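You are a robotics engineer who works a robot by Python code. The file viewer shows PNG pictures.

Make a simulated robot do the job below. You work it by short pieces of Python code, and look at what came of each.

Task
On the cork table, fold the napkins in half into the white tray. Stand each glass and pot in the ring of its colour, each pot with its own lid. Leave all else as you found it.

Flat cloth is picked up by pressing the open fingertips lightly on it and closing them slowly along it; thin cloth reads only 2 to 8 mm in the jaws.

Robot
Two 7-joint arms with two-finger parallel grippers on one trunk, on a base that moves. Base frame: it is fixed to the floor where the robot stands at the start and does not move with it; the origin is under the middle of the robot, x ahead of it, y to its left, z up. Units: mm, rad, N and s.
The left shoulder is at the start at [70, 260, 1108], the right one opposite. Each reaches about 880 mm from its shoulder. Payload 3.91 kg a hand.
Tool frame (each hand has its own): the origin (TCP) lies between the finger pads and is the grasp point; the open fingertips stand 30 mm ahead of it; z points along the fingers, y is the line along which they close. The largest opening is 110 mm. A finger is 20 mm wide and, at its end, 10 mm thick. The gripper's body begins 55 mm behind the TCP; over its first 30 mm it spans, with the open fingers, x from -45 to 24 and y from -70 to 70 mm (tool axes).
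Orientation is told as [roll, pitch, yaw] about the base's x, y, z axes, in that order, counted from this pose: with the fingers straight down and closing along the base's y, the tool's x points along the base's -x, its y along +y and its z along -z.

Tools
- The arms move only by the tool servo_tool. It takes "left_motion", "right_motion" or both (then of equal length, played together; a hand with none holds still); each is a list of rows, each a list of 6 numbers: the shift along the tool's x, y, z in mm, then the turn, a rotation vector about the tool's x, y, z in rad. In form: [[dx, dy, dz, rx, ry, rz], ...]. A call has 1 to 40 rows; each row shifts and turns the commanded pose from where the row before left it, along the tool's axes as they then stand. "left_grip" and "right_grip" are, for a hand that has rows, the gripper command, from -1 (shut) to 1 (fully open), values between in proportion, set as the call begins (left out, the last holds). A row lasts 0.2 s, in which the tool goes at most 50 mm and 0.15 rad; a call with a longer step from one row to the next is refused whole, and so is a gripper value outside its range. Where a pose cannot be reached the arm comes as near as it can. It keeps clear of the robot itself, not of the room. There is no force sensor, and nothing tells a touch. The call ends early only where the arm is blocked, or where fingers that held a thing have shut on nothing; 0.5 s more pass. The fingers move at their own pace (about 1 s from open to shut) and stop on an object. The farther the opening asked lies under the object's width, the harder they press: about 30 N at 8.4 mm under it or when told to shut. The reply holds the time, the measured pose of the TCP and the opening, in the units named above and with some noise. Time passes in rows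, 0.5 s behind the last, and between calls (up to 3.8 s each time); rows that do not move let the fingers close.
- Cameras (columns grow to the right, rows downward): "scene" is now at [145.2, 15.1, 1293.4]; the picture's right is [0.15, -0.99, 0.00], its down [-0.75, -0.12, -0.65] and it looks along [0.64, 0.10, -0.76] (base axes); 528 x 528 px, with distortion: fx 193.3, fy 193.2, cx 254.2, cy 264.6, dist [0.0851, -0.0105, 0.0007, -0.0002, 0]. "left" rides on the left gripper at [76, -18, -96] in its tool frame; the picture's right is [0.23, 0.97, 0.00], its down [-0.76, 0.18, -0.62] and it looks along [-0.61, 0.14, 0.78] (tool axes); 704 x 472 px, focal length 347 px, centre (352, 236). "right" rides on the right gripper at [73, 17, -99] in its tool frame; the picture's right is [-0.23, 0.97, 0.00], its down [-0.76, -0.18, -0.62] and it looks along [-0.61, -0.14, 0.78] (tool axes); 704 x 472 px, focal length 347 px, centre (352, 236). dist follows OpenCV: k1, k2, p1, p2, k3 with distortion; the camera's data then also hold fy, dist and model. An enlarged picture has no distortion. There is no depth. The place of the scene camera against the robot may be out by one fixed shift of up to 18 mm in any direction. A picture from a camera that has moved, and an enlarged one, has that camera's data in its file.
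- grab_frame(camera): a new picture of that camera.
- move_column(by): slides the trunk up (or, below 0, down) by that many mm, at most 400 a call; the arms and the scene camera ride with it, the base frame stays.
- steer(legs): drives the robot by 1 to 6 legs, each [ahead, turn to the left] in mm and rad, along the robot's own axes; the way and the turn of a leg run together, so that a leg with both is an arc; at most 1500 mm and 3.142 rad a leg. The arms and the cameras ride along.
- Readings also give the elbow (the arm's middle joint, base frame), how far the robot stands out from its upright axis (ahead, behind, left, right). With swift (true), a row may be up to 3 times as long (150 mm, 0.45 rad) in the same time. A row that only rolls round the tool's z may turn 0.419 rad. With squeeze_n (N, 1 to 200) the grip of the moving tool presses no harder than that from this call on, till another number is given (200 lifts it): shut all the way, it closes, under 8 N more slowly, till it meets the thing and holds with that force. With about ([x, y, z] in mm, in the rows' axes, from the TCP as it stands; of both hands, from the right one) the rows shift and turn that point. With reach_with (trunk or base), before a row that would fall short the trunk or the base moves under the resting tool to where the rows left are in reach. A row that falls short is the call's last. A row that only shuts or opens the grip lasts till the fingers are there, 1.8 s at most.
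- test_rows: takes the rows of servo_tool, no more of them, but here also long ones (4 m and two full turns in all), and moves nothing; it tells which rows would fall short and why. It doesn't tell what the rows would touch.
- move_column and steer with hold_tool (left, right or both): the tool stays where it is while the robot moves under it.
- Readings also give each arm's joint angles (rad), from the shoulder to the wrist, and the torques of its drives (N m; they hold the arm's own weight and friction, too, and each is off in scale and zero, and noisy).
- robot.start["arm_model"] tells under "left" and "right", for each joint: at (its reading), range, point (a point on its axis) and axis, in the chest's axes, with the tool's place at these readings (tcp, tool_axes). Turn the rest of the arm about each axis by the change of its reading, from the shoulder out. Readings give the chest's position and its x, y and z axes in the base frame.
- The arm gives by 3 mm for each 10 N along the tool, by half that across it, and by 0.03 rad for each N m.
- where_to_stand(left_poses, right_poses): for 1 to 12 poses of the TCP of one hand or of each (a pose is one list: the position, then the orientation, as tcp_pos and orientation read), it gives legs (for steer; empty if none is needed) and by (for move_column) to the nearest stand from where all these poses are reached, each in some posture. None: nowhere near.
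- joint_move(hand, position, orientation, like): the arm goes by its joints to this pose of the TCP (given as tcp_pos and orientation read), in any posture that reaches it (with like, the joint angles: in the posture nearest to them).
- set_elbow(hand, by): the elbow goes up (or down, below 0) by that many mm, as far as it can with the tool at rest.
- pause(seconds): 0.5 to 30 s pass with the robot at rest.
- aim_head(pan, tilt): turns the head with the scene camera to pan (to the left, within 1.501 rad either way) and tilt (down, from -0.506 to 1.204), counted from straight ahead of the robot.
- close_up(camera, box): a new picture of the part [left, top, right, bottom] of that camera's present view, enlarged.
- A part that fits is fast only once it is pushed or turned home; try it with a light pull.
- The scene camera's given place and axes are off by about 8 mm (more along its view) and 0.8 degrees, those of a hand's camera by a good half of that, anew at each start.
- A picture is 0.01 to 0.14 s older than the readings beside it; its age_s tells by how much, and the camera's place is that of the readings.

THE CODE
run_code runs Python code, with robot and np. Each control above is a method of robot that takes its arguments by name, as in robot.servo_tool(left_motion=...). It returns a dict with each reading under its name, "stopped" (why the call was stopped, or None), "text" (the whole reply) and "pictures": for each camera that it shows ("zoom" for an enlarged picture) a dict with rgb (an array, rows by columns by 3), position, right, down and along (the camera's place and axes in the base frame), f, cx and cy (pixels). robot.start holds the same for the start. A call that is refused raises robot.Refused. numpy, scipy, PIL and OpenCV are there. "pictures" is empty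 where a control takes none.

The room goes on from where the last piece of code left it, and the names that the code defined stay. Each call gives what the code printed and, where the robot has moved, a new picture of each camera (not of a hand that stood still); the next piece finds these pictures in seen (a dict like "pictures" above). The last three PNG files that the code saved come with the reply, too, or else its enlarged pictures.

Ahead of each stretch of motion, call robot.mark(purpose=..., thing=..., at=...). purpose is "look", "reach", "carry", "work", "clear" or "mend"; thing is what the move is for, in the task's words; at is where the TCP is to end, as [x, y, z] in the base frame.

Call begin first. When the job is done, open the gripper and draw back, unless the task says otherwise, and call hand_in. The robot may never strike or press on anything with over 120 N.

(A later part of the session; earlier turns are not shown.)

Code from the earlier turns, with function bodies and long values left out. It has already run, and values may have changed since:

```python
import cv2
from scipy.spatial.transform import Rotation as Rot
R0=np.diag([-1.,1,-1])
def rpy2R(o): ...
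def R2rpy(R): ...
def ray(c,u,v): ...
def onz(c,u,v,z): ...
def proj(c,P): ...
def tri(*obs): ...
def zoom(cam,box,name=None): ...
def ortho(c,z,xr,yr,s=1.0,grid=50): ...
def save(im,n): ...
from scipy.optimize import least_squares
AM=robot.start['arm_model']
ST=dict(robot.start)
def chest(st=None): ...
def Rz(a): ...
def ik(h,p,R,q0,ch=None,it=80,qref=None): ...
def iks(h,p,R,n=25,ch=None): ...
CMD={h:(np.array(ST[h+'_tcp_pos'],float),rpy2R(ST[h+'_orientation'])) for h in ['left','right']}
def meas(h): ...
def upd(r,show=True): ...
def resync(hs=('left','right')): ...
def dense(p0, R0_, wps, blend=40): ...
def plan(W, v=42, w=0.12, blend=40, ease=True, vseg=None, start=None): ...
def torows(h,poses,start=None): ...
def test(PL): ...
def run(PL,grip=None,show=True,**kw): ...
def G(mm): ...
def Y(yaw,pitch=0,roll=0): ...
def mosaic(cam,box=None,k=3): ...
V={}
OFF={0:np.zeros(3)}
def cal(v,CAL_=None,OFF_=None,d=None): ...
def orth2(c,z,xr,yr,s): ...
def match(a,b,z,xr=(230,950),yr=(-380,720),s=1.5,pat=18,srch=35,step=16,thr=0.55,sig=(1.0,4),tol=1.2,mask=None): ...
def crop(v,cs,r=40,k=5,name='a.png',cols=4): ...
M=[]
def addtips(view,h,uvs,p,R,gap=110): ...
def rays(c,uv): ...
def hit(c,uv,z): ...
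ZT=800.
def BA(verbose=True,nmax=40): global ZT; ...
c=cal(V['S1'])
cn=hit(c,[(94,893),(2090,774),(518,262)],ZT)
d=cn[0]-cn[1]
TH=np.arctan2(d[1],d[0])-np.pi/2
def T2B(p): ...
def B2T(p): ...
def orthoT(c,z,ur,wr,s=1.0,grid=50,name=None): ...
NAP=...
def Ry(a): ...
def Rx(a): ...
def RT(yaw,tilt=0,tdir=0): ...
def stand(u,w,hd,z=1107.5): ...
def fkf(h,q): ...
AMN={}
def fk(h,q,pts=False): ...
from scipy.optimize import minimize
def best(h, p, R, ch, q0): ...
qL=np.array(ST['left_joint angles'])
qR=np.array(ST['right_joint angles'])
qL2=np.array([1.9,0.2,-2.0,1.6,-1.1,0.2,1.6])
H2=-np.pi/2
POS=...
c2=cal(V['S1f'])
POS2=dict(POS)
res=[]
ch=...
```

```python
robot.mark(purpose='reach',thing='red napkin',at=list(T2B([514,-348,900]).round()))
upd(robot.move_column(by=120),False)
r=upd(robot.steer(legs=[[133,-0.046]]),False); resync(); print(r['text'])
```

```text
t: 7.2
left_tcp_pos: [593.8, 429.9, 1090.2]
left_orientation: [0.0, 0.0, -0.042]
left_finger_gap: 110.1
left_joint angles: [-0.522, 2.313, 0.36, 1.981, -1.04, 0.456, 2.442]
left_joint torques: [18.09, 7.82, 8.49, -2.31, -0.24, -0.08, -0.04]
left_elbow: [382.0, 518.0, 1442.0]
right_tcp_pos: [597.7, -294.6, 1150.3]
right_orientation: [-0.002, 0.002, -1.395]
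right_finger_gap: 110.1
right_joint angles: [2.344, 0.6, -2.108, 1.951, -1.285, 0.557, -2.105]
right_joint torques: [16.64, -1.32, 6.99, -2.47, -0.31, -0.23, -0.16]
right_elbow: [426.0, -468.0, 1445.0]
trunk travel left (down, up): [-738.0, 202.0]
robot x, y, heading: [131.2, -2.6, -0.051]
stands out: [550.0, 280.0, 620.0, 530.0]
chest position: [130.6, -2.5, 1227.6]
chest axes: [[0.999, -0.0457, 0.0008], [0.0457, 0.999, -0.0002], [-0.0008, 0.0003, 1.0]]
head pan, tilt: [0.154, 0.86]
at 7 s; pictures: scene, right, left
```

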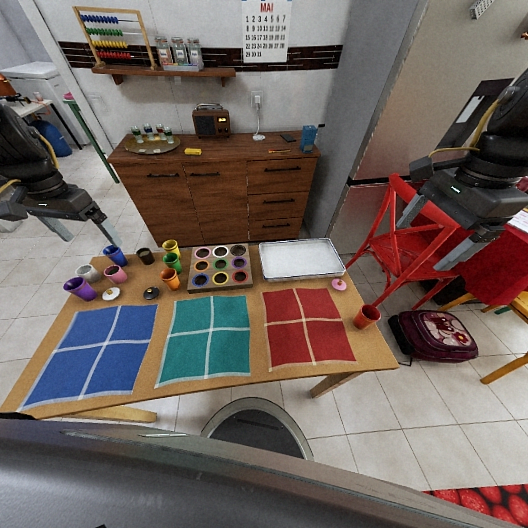

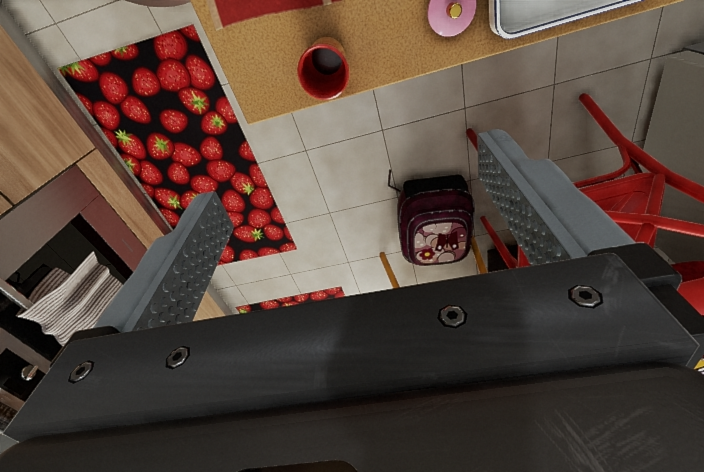

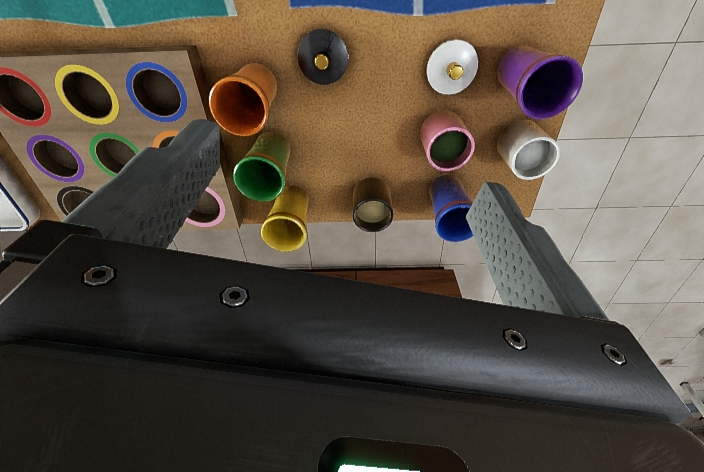

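```python
V['S2']=mosaic('scene',box=[10,225,410,425],k=5); V['L2']=mosaic('left',box=[0,0,704,300],k=4); V['R2']=mosaic('right',box=[0,0,704,290],k=3)
for n in['S2','L2','R2']: V[n]['stand']=1
OFF[1]=np.zeros(3)
for a,b in[('S2','S1'),('L2','S1'),('L2','S2'),('R2','S2'),('R2','R1'),('L2','L0')]:
    m=match(a,b,ZT,srch=12,thr=0.4)
    if m: m['pl']='T'; M.append(m)
for a,b in[('R2','R1'),('R2','S1f')]:
    m=match(a,b,0,xr=(-500,900),yr=(-1400,700),s=0.4,pat=60,srch=40,step=50,thr=0.45,tol=4)
    if m: m['pl']='F'; M.append(m)
BA()
save(V['L2']['rgb'][:,:2450],'a.png'); save(V['S2']['rgb'],'b.png')
```

```text
S2 S1 1187 -> 1156 shift [ 0.571 -0.12 ] sd [0.139 0.104] x 276.0 884.0 y -354.0 702.0
L2 S1 122 -> 119 shift [ 0.238 -0.42 ] sd [0.138 0.159] x 548.0 788.0 y 126.0 654.0
L2 S2 160 -> 148 shift [-0.249 -0.299] sd [0.157 0.202] x 548.0 820.0 y 110.0 702.0
R2 S2 68 -> 64 shift [-0.466  0.151] sd [0.112 0.188] x 452.0 756.0 y -354.0 -274.0
R2 R1 76 -> 72 shift [ 0.029 -0.158] sd [0.136 0.123] x 436.0 772.0 y -354.0 -274.0
L2 L0 50 -> 36 shift [ 0.168 -0.179] sd [0.193 0.083] x 548.0 628.0 y 174.0 590.0
R2 R1 256 -> 235 shift [-0.15  -0.256] sd [0.555 0.455] x -410.0 790.0 y -1310.0 -360.0
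R2 S1f 102 -> 99 shift [-0.759 -0.291] sd [0.865 0.869] x 90.0 790.0 y -1310.0 -560.0
L0 S1 T rms 0.28 | R1 S1 T rms 0.24 | R0 S1 T rms 0.16 | R0 L0 T rms 0.24 | R0 R1 T rms 0.21 | R1 S1f F rms 0.73 | R0 S1f F rms 1.02 | R0 R1 F rms 1.72 | S2 S1 T rms 0.12 | L2 S1 T rms 0.15 | L2 S2 T rms 0.14 | R2 S2 T rms 0.14 | R2 R1 T rms 0.15 | L2 L0 T rms 0.14 | R2 R1 F rms 0.63 | R2 S1f F rms 0.79 | R1 0.56 R1 0.28 R1 0.24 R1 0.43 L0 0.39 L0 0.43 L0 0.18 L0 0.67 S1 0.66 S1 0.9 S1 0.36 S1 0.31 
scene [  4.4   7.3   4.6 -12.8   2.3   2.8] +- [0.6 0.4 0.4 0.6 0.8 0.6]
left [  0.9   7.2   0.9   2.5 -10.9   1.5] +- [0.5 0.5 0.6 1.5 1.4 1.1]
right [ 3.   2.  -0.5  8.3  2.2  5.6] +- [0.4 0.4 0.5 0.9 1.  1. ]
ZT 798.35 +- 0.48 {1: array([ 0.346, -0.149, -0.   ])}
L0 [ 0.1  0.2 -0.2 -0.2 -0.1 -0.3]; L2 [-0.  -0.1  0.2  0.   0.2  0.2]; R0 [ 0.1 -0.   0.2 -0.1 -0.1  0.1]; R1 [ 0.1  0.1 -0.3  0.1 -0.5 -0.3]; R2 [-0.1  0.   0.1  0.1  0.3  0.1]; S1 [-0.  -0.  -0.1 -0.   0.1  0.1]; S1f [ 0.   0.   0.   0.  -0.1 -0. ]; S2 [ 0.   0.   0.1 -0.  -0.  -0. ];
at 7 s; pictures: none, as the robot has not moved
```

View /workdir/runs/start0/a.png

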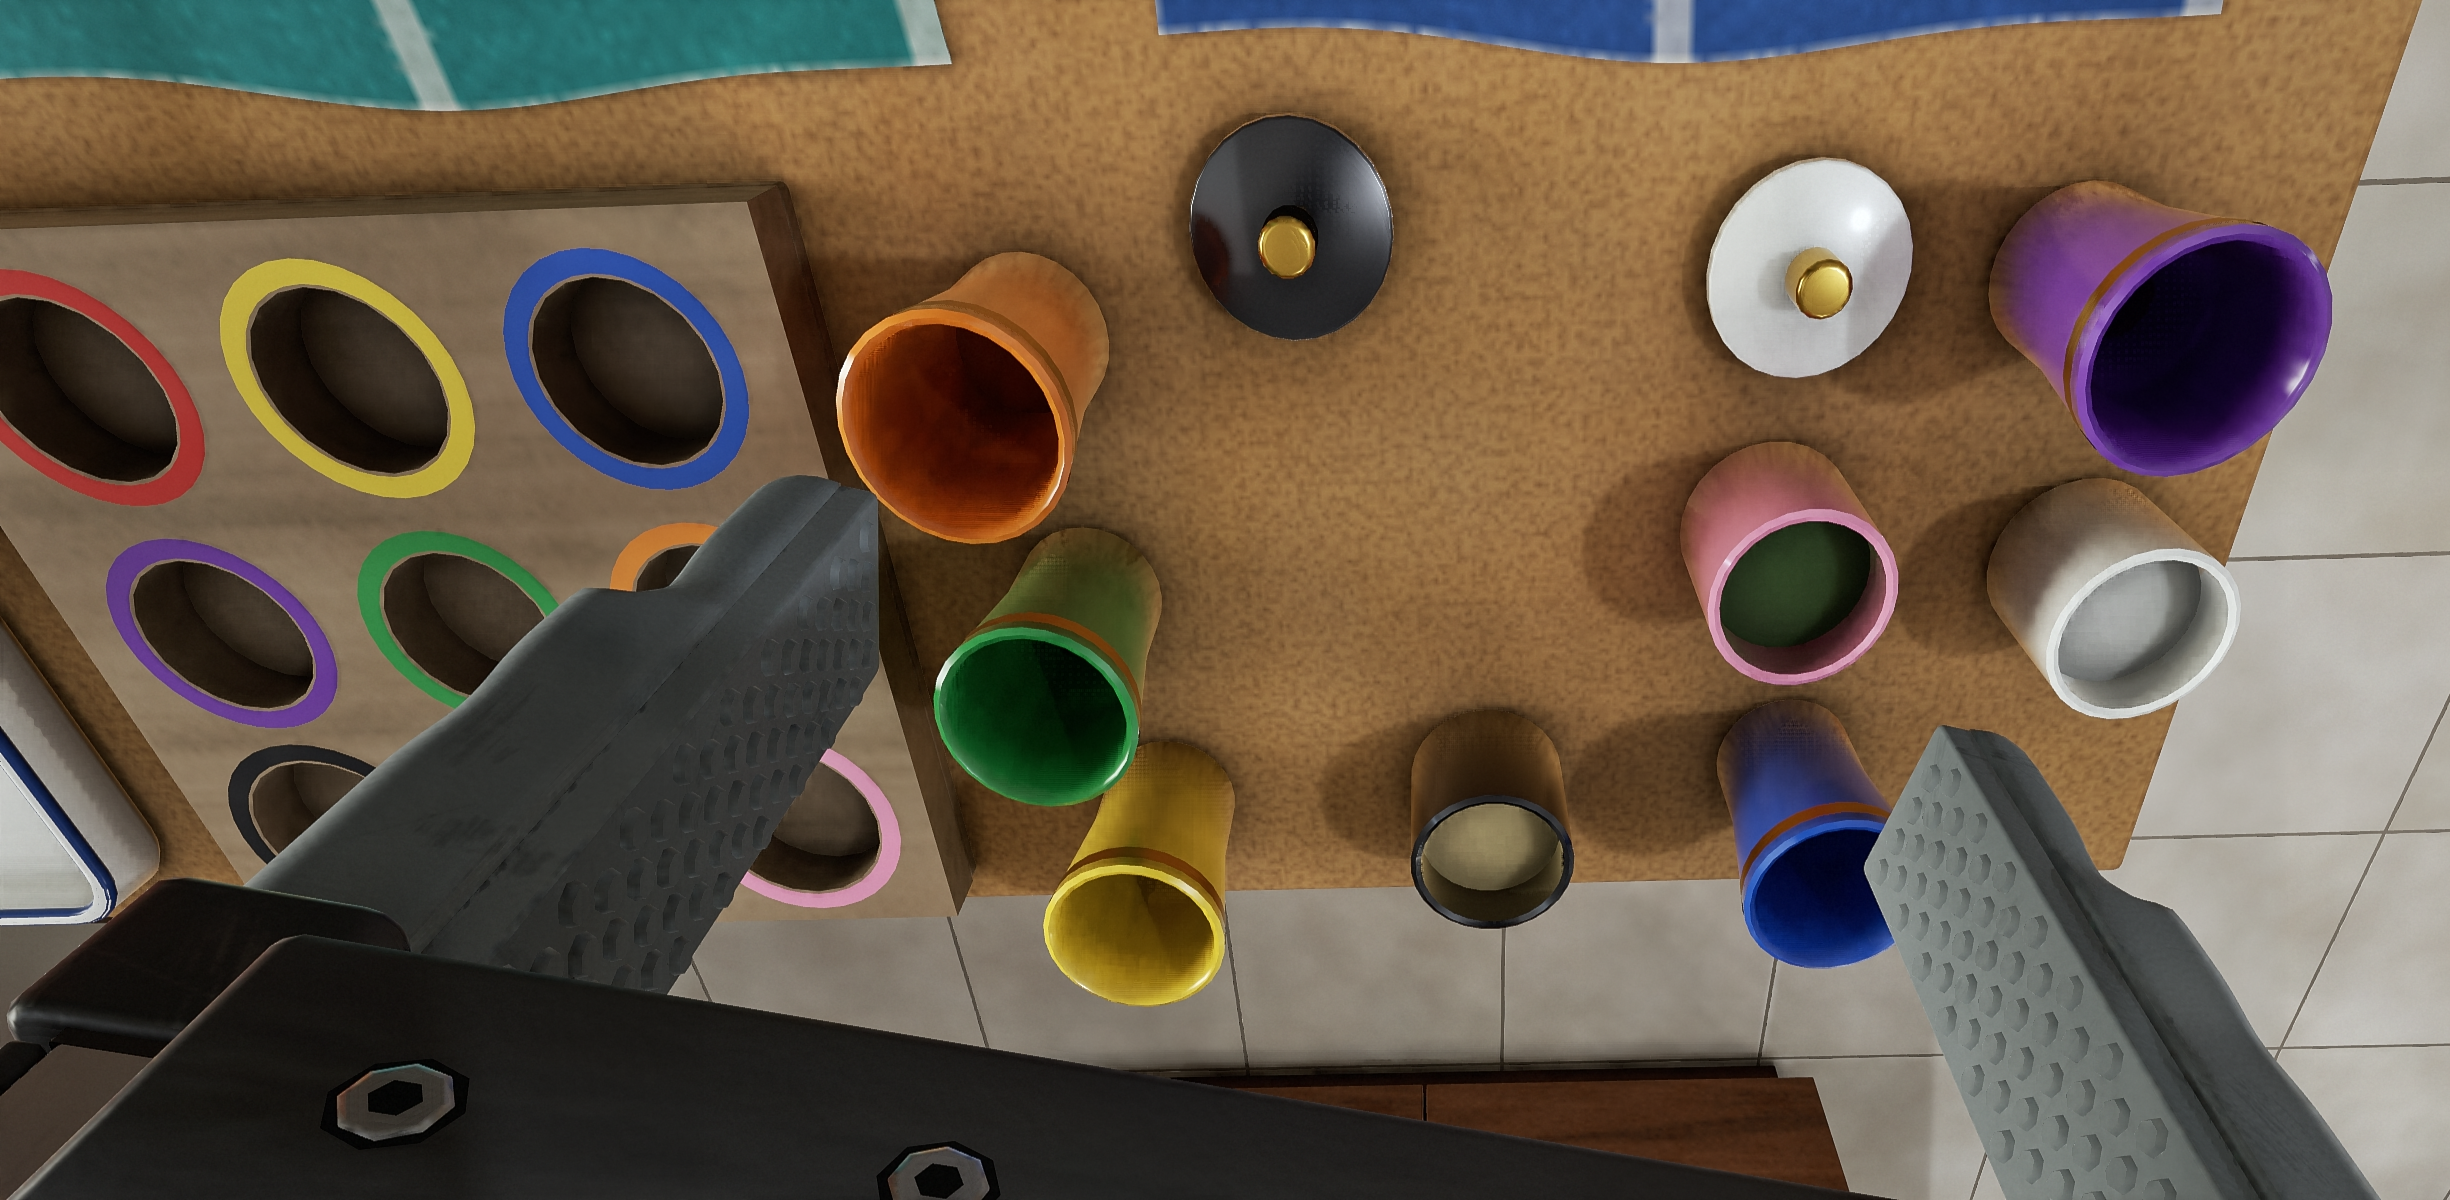

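View /workdir/runs/start0/b.png

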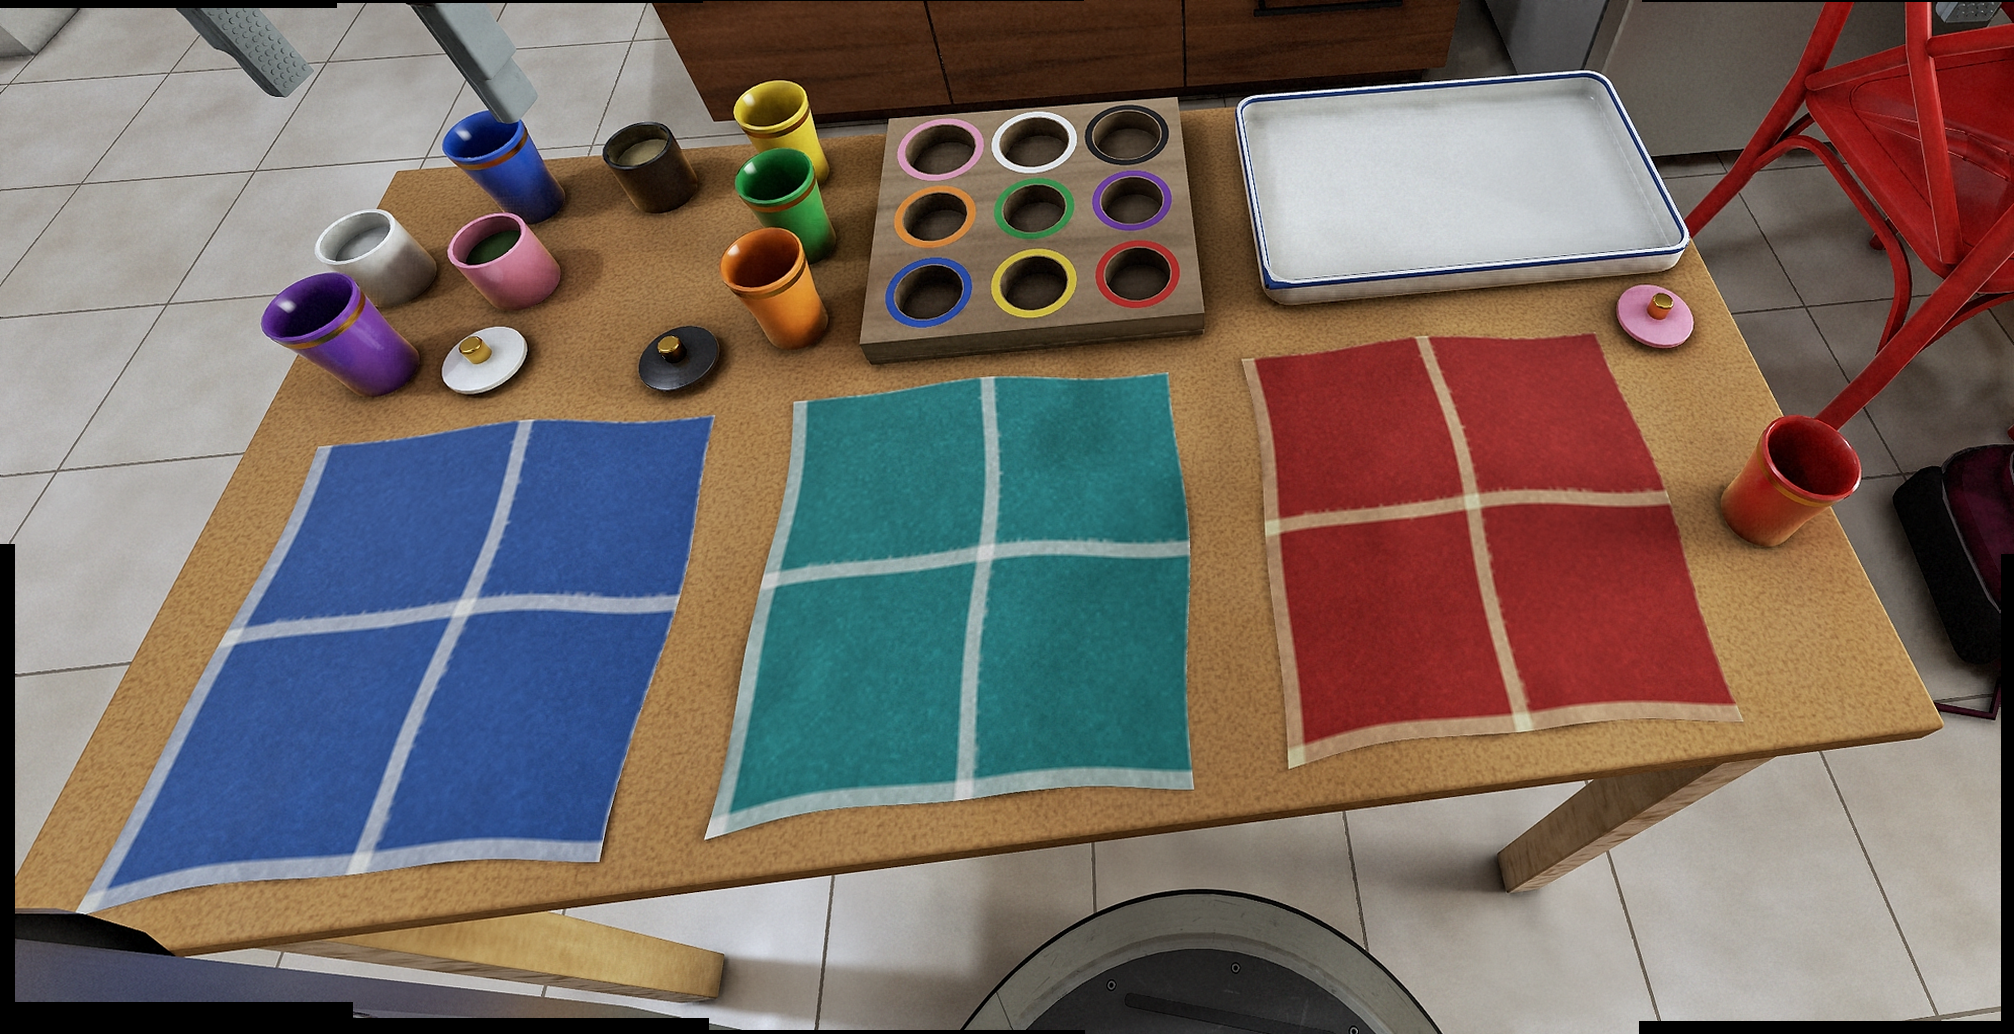

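```python
from scipy.ndimage import map_coordinates
def circ(x,n=72,a0=0,a1=2*np.pi):
    a=np.linspace(a0,a1,n,endpoint=False); return T2B(np.c_[x[0]+x[3]*np.cos(a),x[1]+x[3]*np.sin(a),np.full(n,x[2])])
def edges(c,x,rng_=1.5,n=72):
    uv=proj(c,circ(x,n)); x2=np.array(x,float); x2[3]+=1; uv2=proj(c,circ(x2,n))
    t=np.roll(uv,-1,0)-np.roll(uv,1,0); nn=np.c_[t[:,1],-t[:,0]]; nn/=np.linalg.norm(nn,axis=1)[:,None]; nn*=np.sign(((uv2-uv)*nn).sum(1))[:,None]
    k=c['f']/np.linalg.norm(T2B(x[:3])-c['position']); L=max(2.5,rng_*k); s=np.arange(-L-1,L+1.01,0.25)
    P=uv[:,None]+s[None,:,None]*nn[:,None]; H,W=c['rgb'].shape[:2]
    x0,y0=np.maximum(P.reshape(-1,2).min(0).astype(int)-6,0); x1,y1=P.reshape(-1,2).max(0).astype(int)+7
    sub=c['rgb'][y0:y1,x0:x1]
    if sub.size==0 or x1<0 or y1<0: return np.zeros((0,2)),k
    sub=cv2.GaussianBlur(np.sqrt(sub.astype(np.float32)),(0,0),0.8)
    I=np.stack([map_coordinates(sub[...,j],[P[...,1]-y0,P[...,0]-x0],order=1,mode='nearest') for j in range(3)],-1)
    g=np.linalg.norm(I[:,8:]-I[:,:-8],axis=2); ss=s[4:-4]; g=g*np.exp(-0.5*(ss/(1.2*L))**2)
    j=g.argmax(1); ok=(j>0)&(j<len(ss)-1)&(g.max(1)>0.6)&(uv[:,0]>3)&(uv[:,0]<W-4)&(uv[:,1]>3)&(uv[:,1]<H-4)
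    return (uv+ss[j][:,None]*nn)[ok],k
def fitc(views,x,fix=(),rs=(2,1.2,0.8),ret=False):
    x=np.array(x,float); C=[cal(V[v]) if isinstance(v,str) else v for v in views]; fr=[i for i in range(4) if i not in fix]
    for r_ in rs:
        E=[edges(c,x,r_)[0] for c in C]
        def res(y):
            xx=x.copy(); xx[fr]=y
            return np.concatenate([np.linalg.norm(B2T(hit(c,e,xx[2]))[:,:2]-xx[:2],axis=1)-xx[3] for c,e in zip(C,E) if len(e)])
        s=least_squares(res,x[fr],loss='cauchy',f_scale=0.3); x[fr]=s.x
    return (x,np.median(np.abs(s.fun)),len(s.fun)) if ret else x
def draw(v,xs,name,box=None,k=1):
    c=cal(V[v]) if isinstance(v,str) else v; im=c['rgb'].copy()
    for x in xs:
        for p in proj(c,circ(x,48)): 
            if np.abs(p).max()<1e4: cv2.circle(im,(int(round(p[0]*16)),int(round(p[1]*16))),16,(0,255,255),-1,cv2.LINE_AA,4)
    if box: im=im[box[1]:box[3],box[0]:box[2]]
    save(cv2.resize(im,None,fx=k,fy=k,interpolation=cv2.INTER_CUBIC if k>1 else cv2.INTER_AREA),name)
cS2,cL2,cS1,cR2=[cal(V[n]) for n in['S2','L2','S1','R2']]
ini={'orange':((762,257),(954,424),27),'green':((775,174),(1036,716),27),'yellow':((771,105),(1135,934),27),'blue':((484,140),(1828,892),27),'purple':((311,305),(2203,350),27),
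'pinkpot':((488,239),(1802,596),23),'whitepot':((355,235),(2141,632),23),'blackpot':((638,145),(1492,861),23),
'whitelid':((485,359),(1809,266),25),'blacklid':((679,357),(1291,226),25),'whiteknob':((470,344),(1824,287),6),'blackknob':((669,343),(1286,248),6)}
O={}
for k,(a,b,r_) in ini.items():
    X,e=tri((cS2,*a),(cL2,*b)); x=np.r_[B2T(X),r_]
    vs=['S2','L2']+(['S1'] if k not in('purple','whitepot') else [])
    y,md,n=fitc(vs,x,ret=True); O[k]=y; print(k,x.round(1),'->',y.round(1),round(md,2),n)
for k,(a,b,r_) in {'red':((1813,457),(324*3,72*3),27),'pinklid':((1656,315),(452*3,14*3),25),'pinkknob':((1663,301),(456*3,11*3),6)}.items():
    X,e=tri((cS2,*a),(cR2,*b)); x=np.r_[B2T(X),r_]
    y,md,n=fitc(['S2','R2','S1','R1'],x,ret=True); O[k]=y; print(k,x.round(1),'->',y.round(1),round(md,2),n)
X,e=tri((cS2,928,292),(cL2,626,368)); zb=B2T(X)[2]; print(B2T(X))
RG={}
for k,(a,r_) in {'blue':((928,292),29.5),'yellow':((1034,283),29.5),'red':((1138,274),29.5),'orange':((935,216),29.5),'green':((1034,208),29.5),'purple':((1132,200),29.5),'pinkpot':((940,149),33),'whitepot':((1034,142),33),'blackpot':((1126,134),33)}.items():
    x=np.r_[B2T(hit(cS2,a,zb)[0]),r_]; y,md,n=fitc(['S2','S1','L2'],x,ret=True); RG[k]=y; print('ring',k,y.round(1),round(md,2),n)
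draw('L2',list(O.values())+list(RG.values()),'a.png',[0,0,2450,1050],0.75); draw('S2',list(O.values())+list(RG.values()),'b.png',[240,50,1900,560],1)
```

```text
orange [700.7 188.5 876.6  27. ] -> [701.5 188.8 876.1  26. ] 0.14 185
green [774.9 192.  875.7  27. ] -> [774.8 192.6 876.4  25.9] 0.13 178
yellow [846.8 206.5 874.8  27. ] -> [846.6 206.5 876.5  26. ] 0.12 186
blue [836.2 405.5 873.6  27. ] -> [837.6 406.6 872.2  25.9] 0.25 177
purple [692.9 461.1 877.6  27. ] -> [694.1 462.6 876.2  26. ] 0.07 125
pinkpot [759.5 391.1 850.3  23. ] -> [759.9 391.6 850.4  21.4] 0.08 216
whitepot [770.5 480.4 853.6  23. ] -> [768.8 478.8 856.3  22.7] 0.25 118
blackpot [842.  310.9 849.2  23. ] -> [845.2 311.5 847.8  23.3] 0.45 193
whitelid [689.4 392.1 807.9  25. ] -> [691.  393.3 804.9  26. ] 0.21 182
blacklid [675.9 261.5 808.5  25. ] -> [676.7 261.8 808.9  25.3] 0.16 212
whiteknob [689.8 392.  826.2   6. ] -> [690.5 392.6 824.8   6.9] 0.2 212
blackknob [677.2 261.6 824.8   6. ] -> [676.3 261.9 825.4   6.6] 0.21 216
red [ 494.3 -419.5  876.7   27. ] -> [ 494.5 -419.8  876.3   26. ] 0.1 267
pinklid [ 639.  -413.6  804.5   25. ] -> [ 638.2 -409.8  809.    25.4] 0.11 247
pinkknob [ 637.9 -409.7  825.2    6. ] -> [ 638.9 -409.8  825.     6.2] 0.22 285
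[698.896  92.33  826.942]
ring blue [700.3  92.1 826.5  29.4] 0.03 216
ring yellow [700.3  20.  826.5  29.5] 0.01 216
ring red [700.3 -52.1 826.5  29.4] 0.02 193
ring orange [768.5  92.1 826.6  29.5] 0.03 165
ring green [768.4  20.  826.6  29.3] 0.02 190
ring purple [768.4 -52.2 826.6  29.4] 0.01 216
ring pinkpot [836.6  92.1 826.6  33. ] 0.02 185
ring whitepot [836.5  20.  826.7  33.1] 0.03 148
ring blackpot [836.5 -52.2 826.6  32.9] 0.01 178
at 7 s; pictures: a.png, b.png
```

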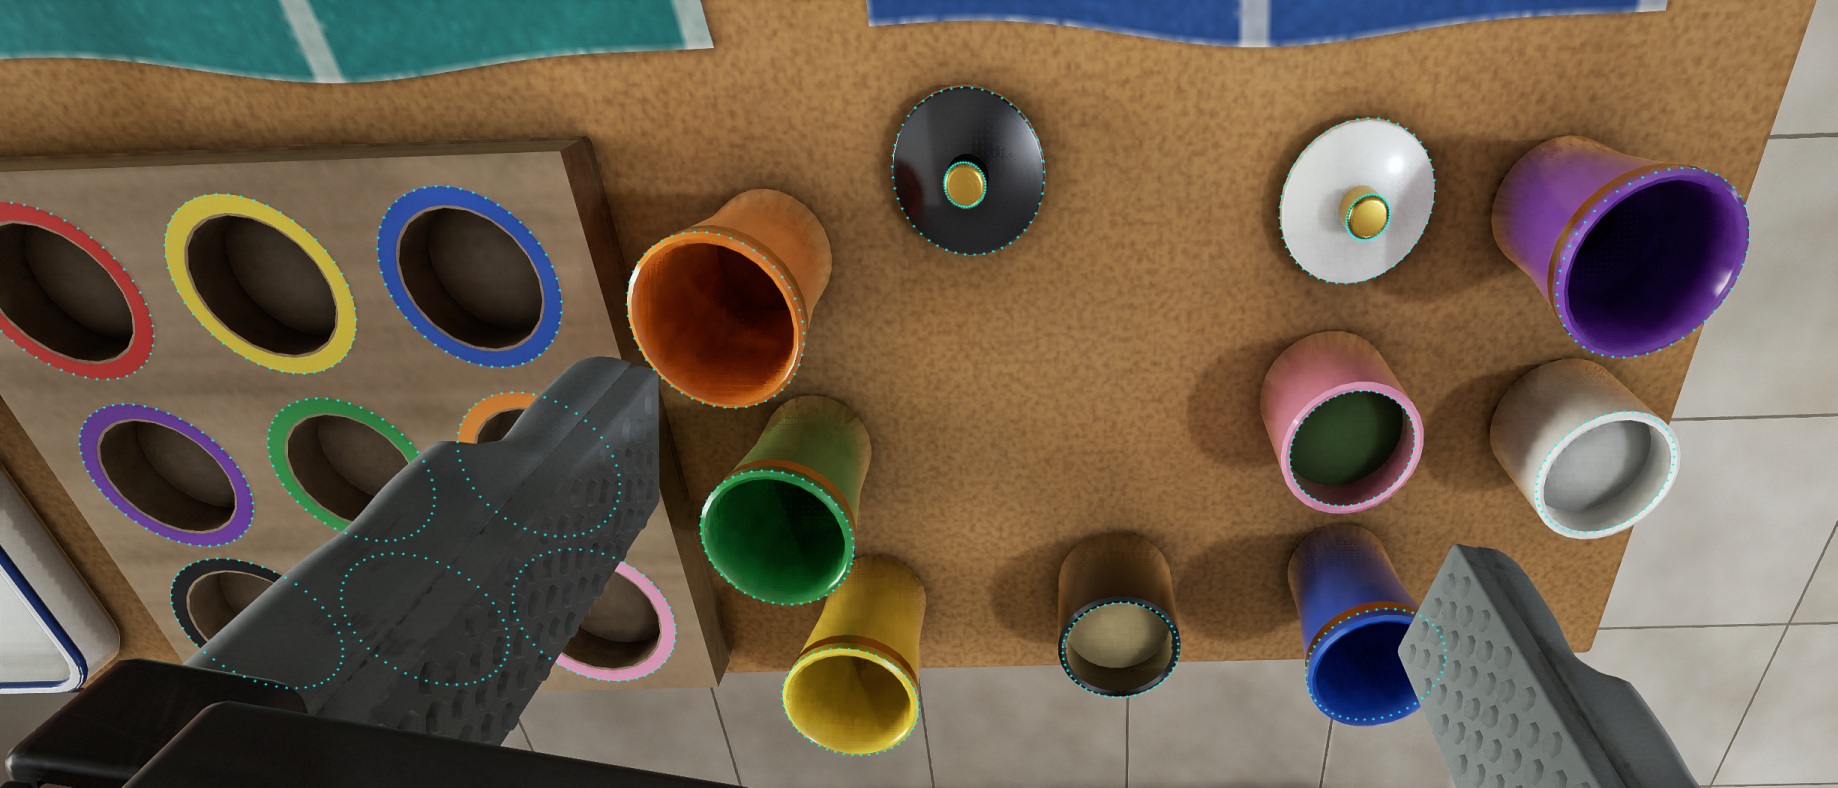

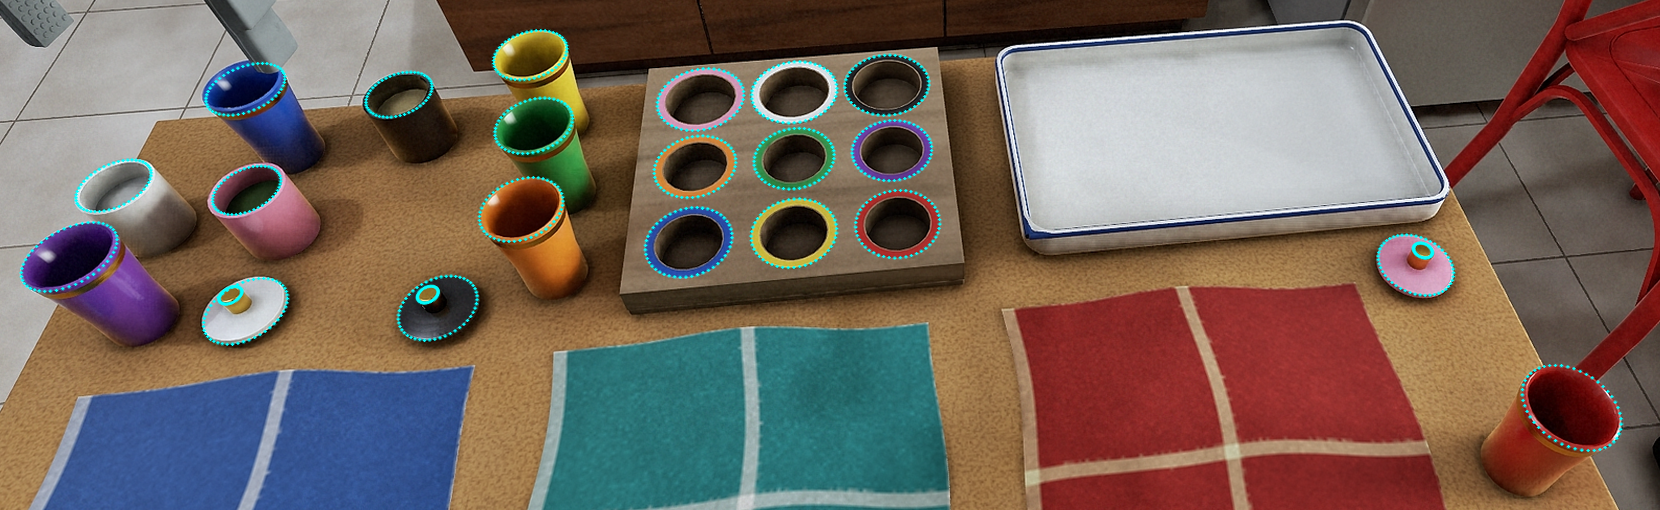

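```python
resync()
pL=T2B([514,-144,960]); RN=RT(H2)
PL=plan({'left':[(pL,RN)]}); test(PL)
m,qd=best('left',pL,RN,chest(),qL2); print(m,qd)
c_,C_=chest(); q0=np.array(ST['left_joint angles'])
for s in np.linspace(0,1,11):
    t,Rt,P,A=fk('left',q0+(qd-q0)*s,True); print(round(s,1),B2T(C_@t+c_).round(),B2T(C_@P[3]+c_).round(),(C_@Rt)[:,2].round(2))
```

```text
left hand would fall short: row 7, 8, 9, 10, 11, 12, 13 (row 7: joint 1, 2 at its end (1 is at the shoulder); short by 16.0 mm and 0.035 rad; another posture of the arm reaches the last pose; with reach_with the robot looks for a place from which the rows are in reach)
0.33 [ 1.845 -0.07  -1.92   1.917 -1.134  0.138  2.228]
0.0 [ 672.  294. 1091.] [ 482.  425. 1442.] [ 0.  0. -1.]
0.1 [ 651.  361. 1072.] [ 425.  500. 1398.] [ 0.08 -0.13 -0.99]
0.2 [ 629.  376. 1022.] [ 390.  548. 1323.] [ 0.13 -0.3  -0.95]
0.3 [618. 334. 965.] [ 386.  562. 1234.] [ 0.15 -0.48 -0.86]
0.4 [616. 248. 925.] [ 417.  541. 1152.] [ 0.11 -0.64 -0.76]
0.5 [612. 136. 914.] [ 473.  490. 1096.] [ 0.   -0.75 -0.66]
0.6 [592.  25. 926.] [ 539.  415. 1079.] [-0.14 -0.77 -0.63]
0.7 [557. -65. 947.] [ 598.  325. 1102.] [-0.28 -0.68 -0.67]
0.8 [ 519. -122.  959.] [ 634.  230. 1160.] [-0.33 -0.51 -0.8 ]
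0.9 [ 499. -146.  960.] [ 635.  138. 1239.] [-0.24 -0.27 -0.93]
1.0 [ 514. -144.  960.] [ 599.   56. 1320.] [ 0. -0. -1.]
at 7 s; pictures: scene
```

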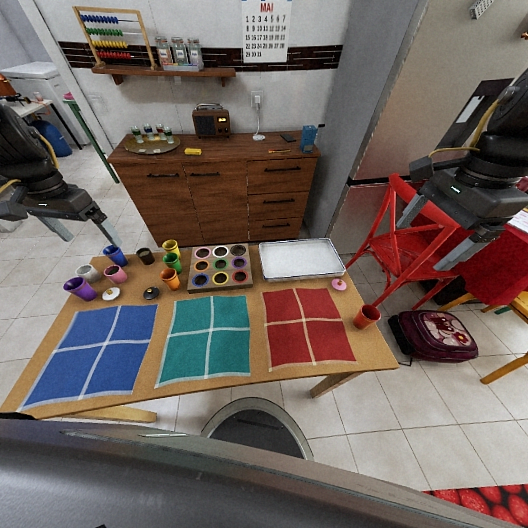

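```python
pL=T2B([514,-130,1030]); m,qd=best('left',pL,RN,chest(),qL2); print(m,qd)
for s in np.linspace(0,1,6):
    t,Rt,P,A=fk('left',q0+(qd-q0)*s,True); print(round(s,1),B2T(C_@t+c_).round())
robot.mark(purpose='reach',thing='red napkin',at=[float(x) for x in T2B([514,-144,828]).round()])
r=robot.joint_move(hand='left',position=[float(x) for x in pL],orientation=[float(x) for x in R2rpy(RN)],like=[float(x) for x in qd])
CMD['left']=(pL,RN); upd(r)
```

```text
0.38 [ 2.037 -0.017 -1.891  1.999 -1.082  0.295  2.273]
0.0 [ 672.  294. 1091.]
0.2 [ 632.  365. 1040.]
0.4 [628. 234. 968.]
0.6 [604.  19. 993.]
0.8 [ 524. -118. 1033.]
1.0 [ 514. -130. 1030.]
t 12.7 stopped: None
  left [ 530.   -18.3 1029.6] [-0.002  0.002 -1.356] gap 110.1 err [ 0.1 -0.5 -0.4] q [ 2.04 -0.02 -1.89  2.   -1.08  0.3   2.28]
  right [ 598.6 -294.9 1149.6] [-0.002  0.002 -1.393] gap 110.1 err [ 0.9 -0.3 -0.7] q [ 2.34  0.6  -2.11  1.95 -1.28  0.56 -2.1 ]
at 13 s; pictures: scene, left
```

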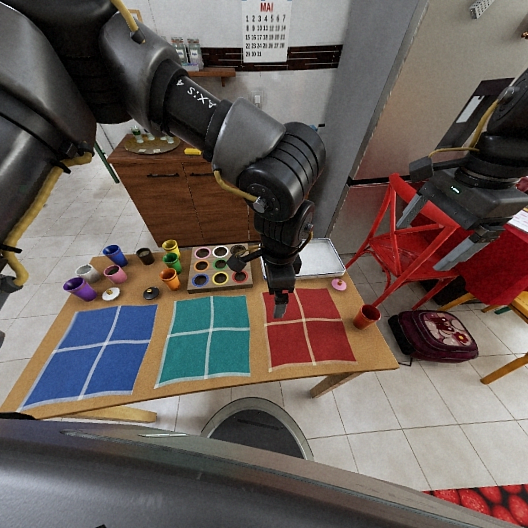

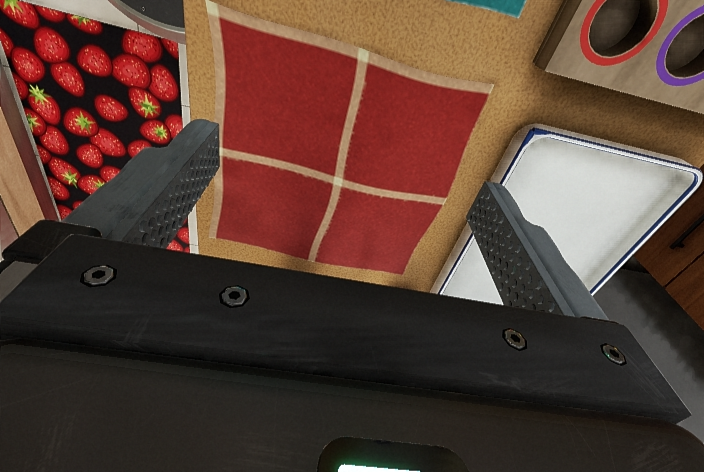

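```python
V['L3']=mosaic('left',box=[130,0,704,300],k=3)
for n in['S2','L2','R2']: V[n]['stand']=0
OFF.pop(1)
for a,b in[('L3','S1'),('L3','S2')]:
    m=match(a,b,ZT,srch=8,thr=0.4)
    if m: m['pl']='T'; M.append(m)
BA(False)
ims=[orthoT(cal(V[n]),825,(650,900),(-480,-110),2,grid=25) for n in['L3','S2']]
save(np.hstack(ims),'a.png')
def WP(u,w,z,a=0,half=100,du=2):
    return {'left':(T2B([u+du,w+half,z]),RT(H2,a)),'right':(T2B([u-du,w-half,z]),RT(H2,a))}
def both(*ws): return {h:[w[h] for w in ws] for h in['left','right']}
PL=plan(both(WP(512,-244,910),WP(512,-244,838)),blend=50); test(PL); print(len(PL['left']))
```

```text
L3 S1 305 -> 304 shift [-1.506 -1.508] sd [0.387 0.295] x 436.0 836.0 y -290.0 62.0
L3 S2 325 -> 312 shift [-1.859 -1.291] sd [0.31  0.323] x 420.0 820.0 y -290.0 110.0
scene [  4.2   7.3   4.8 -12.3   2.6   2.9] +- [0.5 0.4 0.4 0.6 0.7 0.5]
left [  0.3   7.2   1.1   1.4 -10.9   0.5] +- [0.5 0.5 0.5 1.1 1.2 1. ]
right [ 3.2  2.  -0.6  8.1  2.4  6. ] +- [0.4 0.4 0.5 0.9 1.  0.9]
ZT 798.44 +- 0.46 {}
every row is in reach
9
at 13 s; pictures: scene, a.png
```

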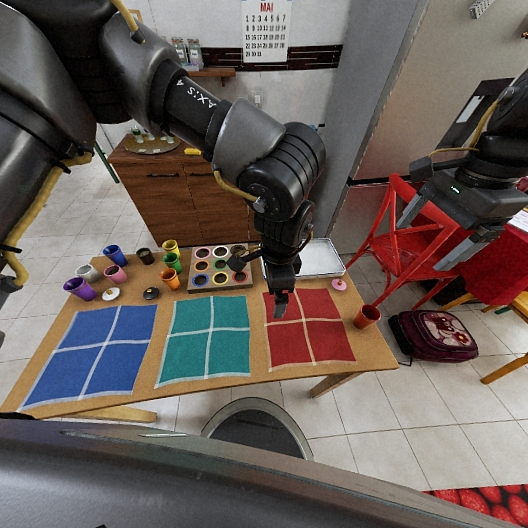

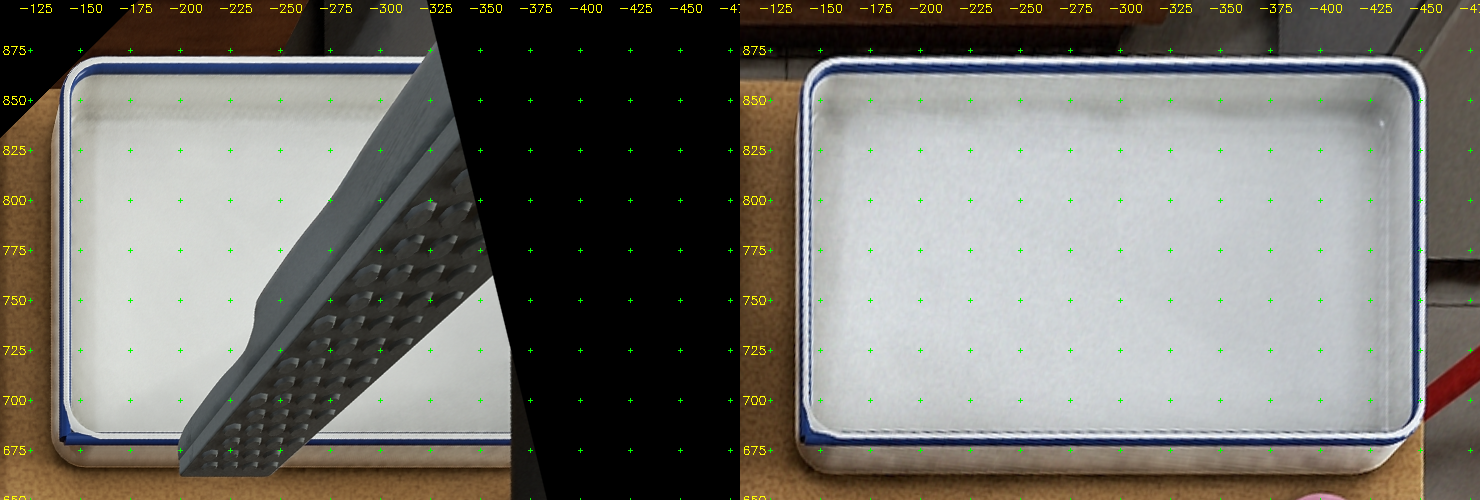

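```python
robot.mark(purpose='reach',thing='red napkin',at=[float(x) for x in T2B([514,-144,827]).round()])
run(PL,grip={'left':G(50),'right':G(50)})
for h in['left','right']: print(h,ST[h+'_joint torques'])
```

```text
t 14.9 stopped: None
  left [532.6 -31.3 837.5] [ 0.     0.004 -1.356] gap 49.9 err [-0.3  0.2 -0.5] q [ 1.64 -0.15 -2.15  1.77 -0.98 -0.04  2.14]
  right [ 571.5 -228.5  837.6] [ 0.     0.005 -1.354] gap 50.1 err [ 0.1 -0.7 -0.4] q [ 1.63  0.45 -2.17  1.94 -1.01 -0.15 -1.97]
left [25.24, 0.64, 9.6, 0.5, -0.23, -0.12, 0.01]
right [19.53, 3.93, 6.52, 1.7, -0.26, -0.26, -0.16]
at 15 s; pictures: scene, right, left
```

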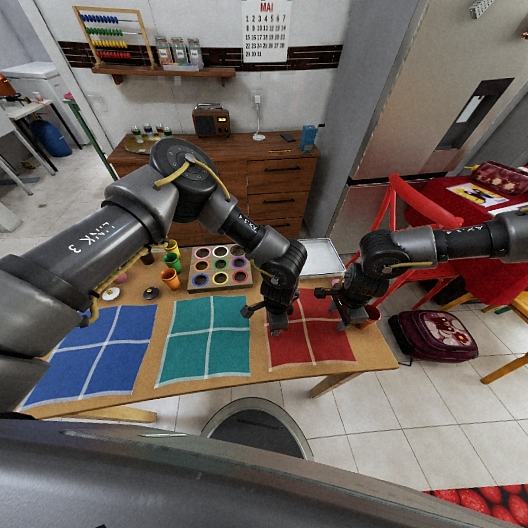

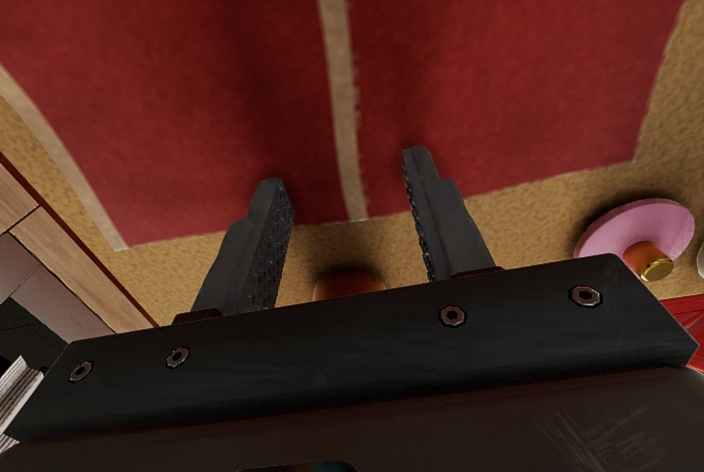

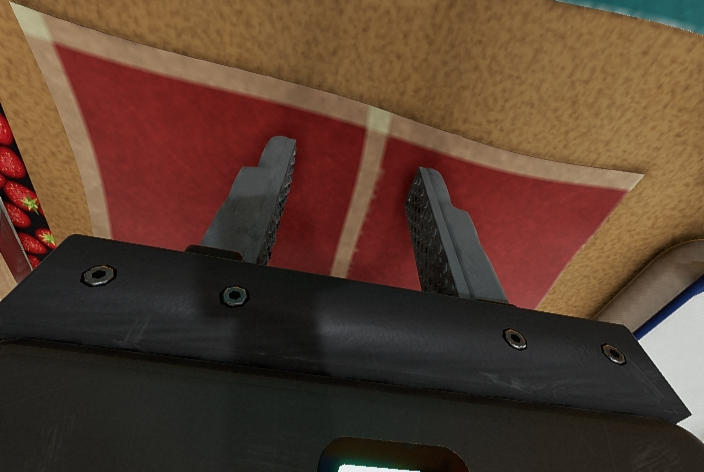

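```python
V['L4']=mosaic('left',box=[0,0,704,310],k=2); V['R4']=mosaic('right',box=[0,0,704,310],k=2)
for a,b in[('L4','S1'),('R4','S1'),('L4','L3'),('R4','R1')]:
    m=match(a,b,ZT,xr=(380,760),yr=(-380,80),s=2,pat=12,step=8,srch=8,thr=0.4,sig=(1.5,6))
    if m: m['pl']='T'; M.append(m)
BA()
```

```text
L4 S1 245 -> 244 shift [-1.051 -0.681] sd [0.409 0.265] x 412.0 692.0 y -108.0 52.0
R4 S1 302 -> 295 shift [0.769 0.164] sd [0.372 0.118] x 452.0 708.0 y -300.0 -180.0
L4 L3 270 -> 268 shift [-1.004 -0.66 ] sd [0.368 0.235] x 412.0 692.0 y -108.0 52.0
R4 R1 140 -> 140 shift [0.688 0.231] sd [0.336 0.178] x 452.0 684.0 y -300.0 -228.0
L0 S1 T rms 0.28 | R1 S1 T rms 0.24 | R0 S1 T rms 0.16 | R0 L0 T rms 0.25 | R0 R1 T rms 0.21 | R1 S1f F rms 0.74 | R0 S1f F rms 1.02 | R0 R1 F rms 1.72 | S2 S1 T rms 0.12 | L2 S1 T rms 0.14 | L2 S2 T rms 0.14 | R2 S2 T rms 0.14 | R2 R1 T rms 0.15 | L2 L0 T rms 0.14 | R2 R1 F rms 0.62 | R2 S1f F rms 0.77 | L3 S1 T rms 0.13 | L3 S2 T rms 0.11 | L4 S1 T rms 0.17 | R4 S1 T rms 0.2 | L4 L3 T rms 0.14 | R4 R1 T rms 0.19 | R1 0.73 R1 0.46 R1 0.29 R1 0.46 L0 0.55 L0 0.29 L0 0.37 L0 0.59 S1 0.96 S1 1.09 S1 0.34 S1 0.44 
scene [  4.    7.3   4.9 -12.3   3.    2.9] +- [0.5 0.4 0.4 0.5 0.7 0.5]
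left [ -0.1   7.2   1.3   1.2 -10.8  -0.1] +- [0.4 0.4 0.5 1.  1.  0.9]
right [ 3.4  1.9 -0.6  7.8  2.1  6.2] +- [0.4 0.4 0.5 0.8 0.9 0.8]
ZT 798.47 +- 0.45 {}
L0 [-0.3  0.9 -0.1  0.5  0.2 -1.6]; L2 [-0.2  0.3  0.3  1.1  0.4 -0.9]; L3 [-0.4 -0.2  0.1 -0.5  0.6  0.8]; L4 [-0.4 -0.6 -0.2 -0.4  0.9  1.4]; R0 [ 0.3 -0.1  0.1 -0.6  0.   0.3]; R1 [-0.3  0.3 -0.1  0.4 -0.6 -0.2]; R2 [-0.1  0.   0.4  0.3  0.   0.2]; R4 [ 0.5  0.  -0.3 -0.5 -0.1 -0.4]; S1 [-0.1  0.  -0.1  0.   0.2  0.1]; S1f [-0.   0.  -0.   0.1  0.  -0.1]; S2 [ 0.1 -0.   0.1 -0.1 -0.2  0. ];
at 15 s; pictures: 116_zoom.png, 117_zoom.png, 118_zoom.png
```

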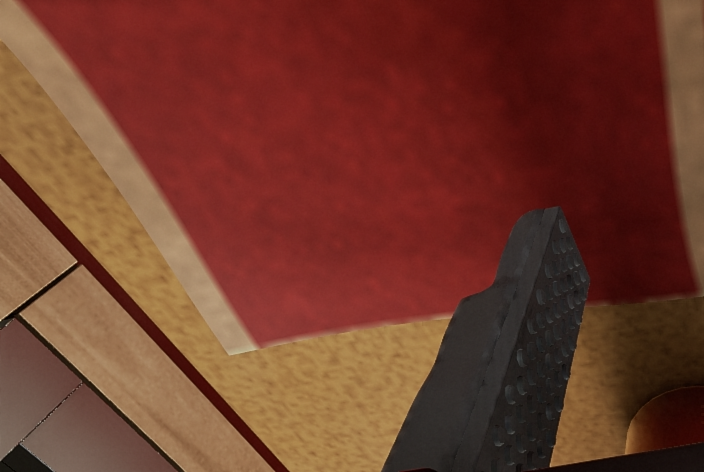

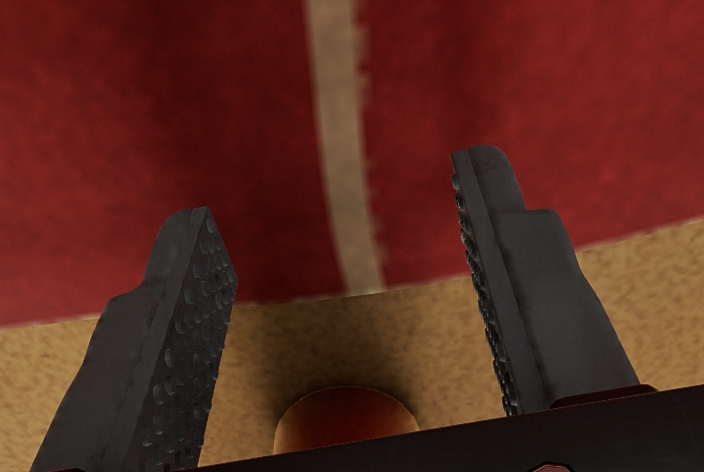

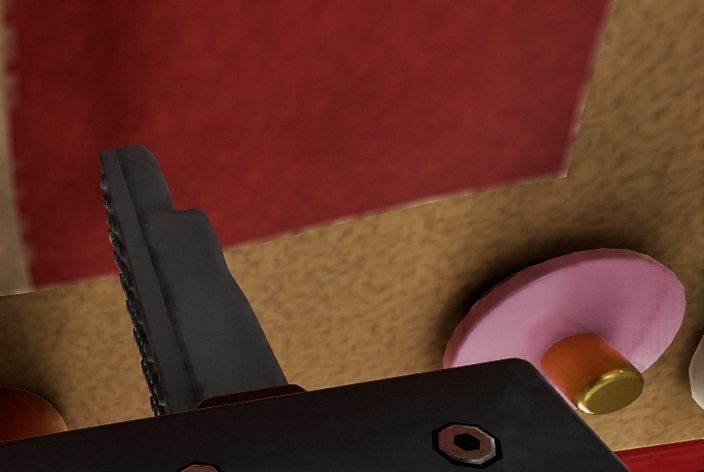

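```python
def force(h,tau0,tau1=None):
    q=np.array(ST[h+'_joint angles']); t,Rt,P,A=fk(h,q,True); J=np.cross(A,t-P)/1000
    d=np.array(ST[h+'_joint torques'] if tau1 is None else tau1)-np.array(tau0)
    return (chest()[1]@np.linalg.lstsq(J,-d,rcond=None)[0]).round(1)
tau={h:ST[h+'_joint torques'] for h in['left','right']}
PL=plan(both(WP(512,-244,827.3)),v=6,ease=False); run(PL)
for h in['left','right']: print(h,ST[h+'_joint torques'],force(h,tau[h]))
```

```text
t 15.8 stopped: None
  left [532.5 -31.7 831.5] [ 0.004  0.004 -1.356] gap 49.9 err [-0.4 -0.2  4.2] q [ 1.61 -0.14 -2.13  1.76 -1.01 -0.06  2.13]
  right [ 571.8 -227.9  831.2] [ 0.     0.    -1.354] gap 50.1 err [ 0.4 -0.1  3.9] q [ 1.62  0.44 -2.18  1.93 -1.   -0.15 -1.97]
left [21.05, -0.45, 6.75, 0.83, 0.12, 0.03, -0.02] [ 0.9  0.6 12.4]
right [15.9, 2.66, 4.94, 1.49, -0.01, -0.32, -0.17] [-0.5 -2.1 10.3]
at 16 s; pictures: scene, right, left
```

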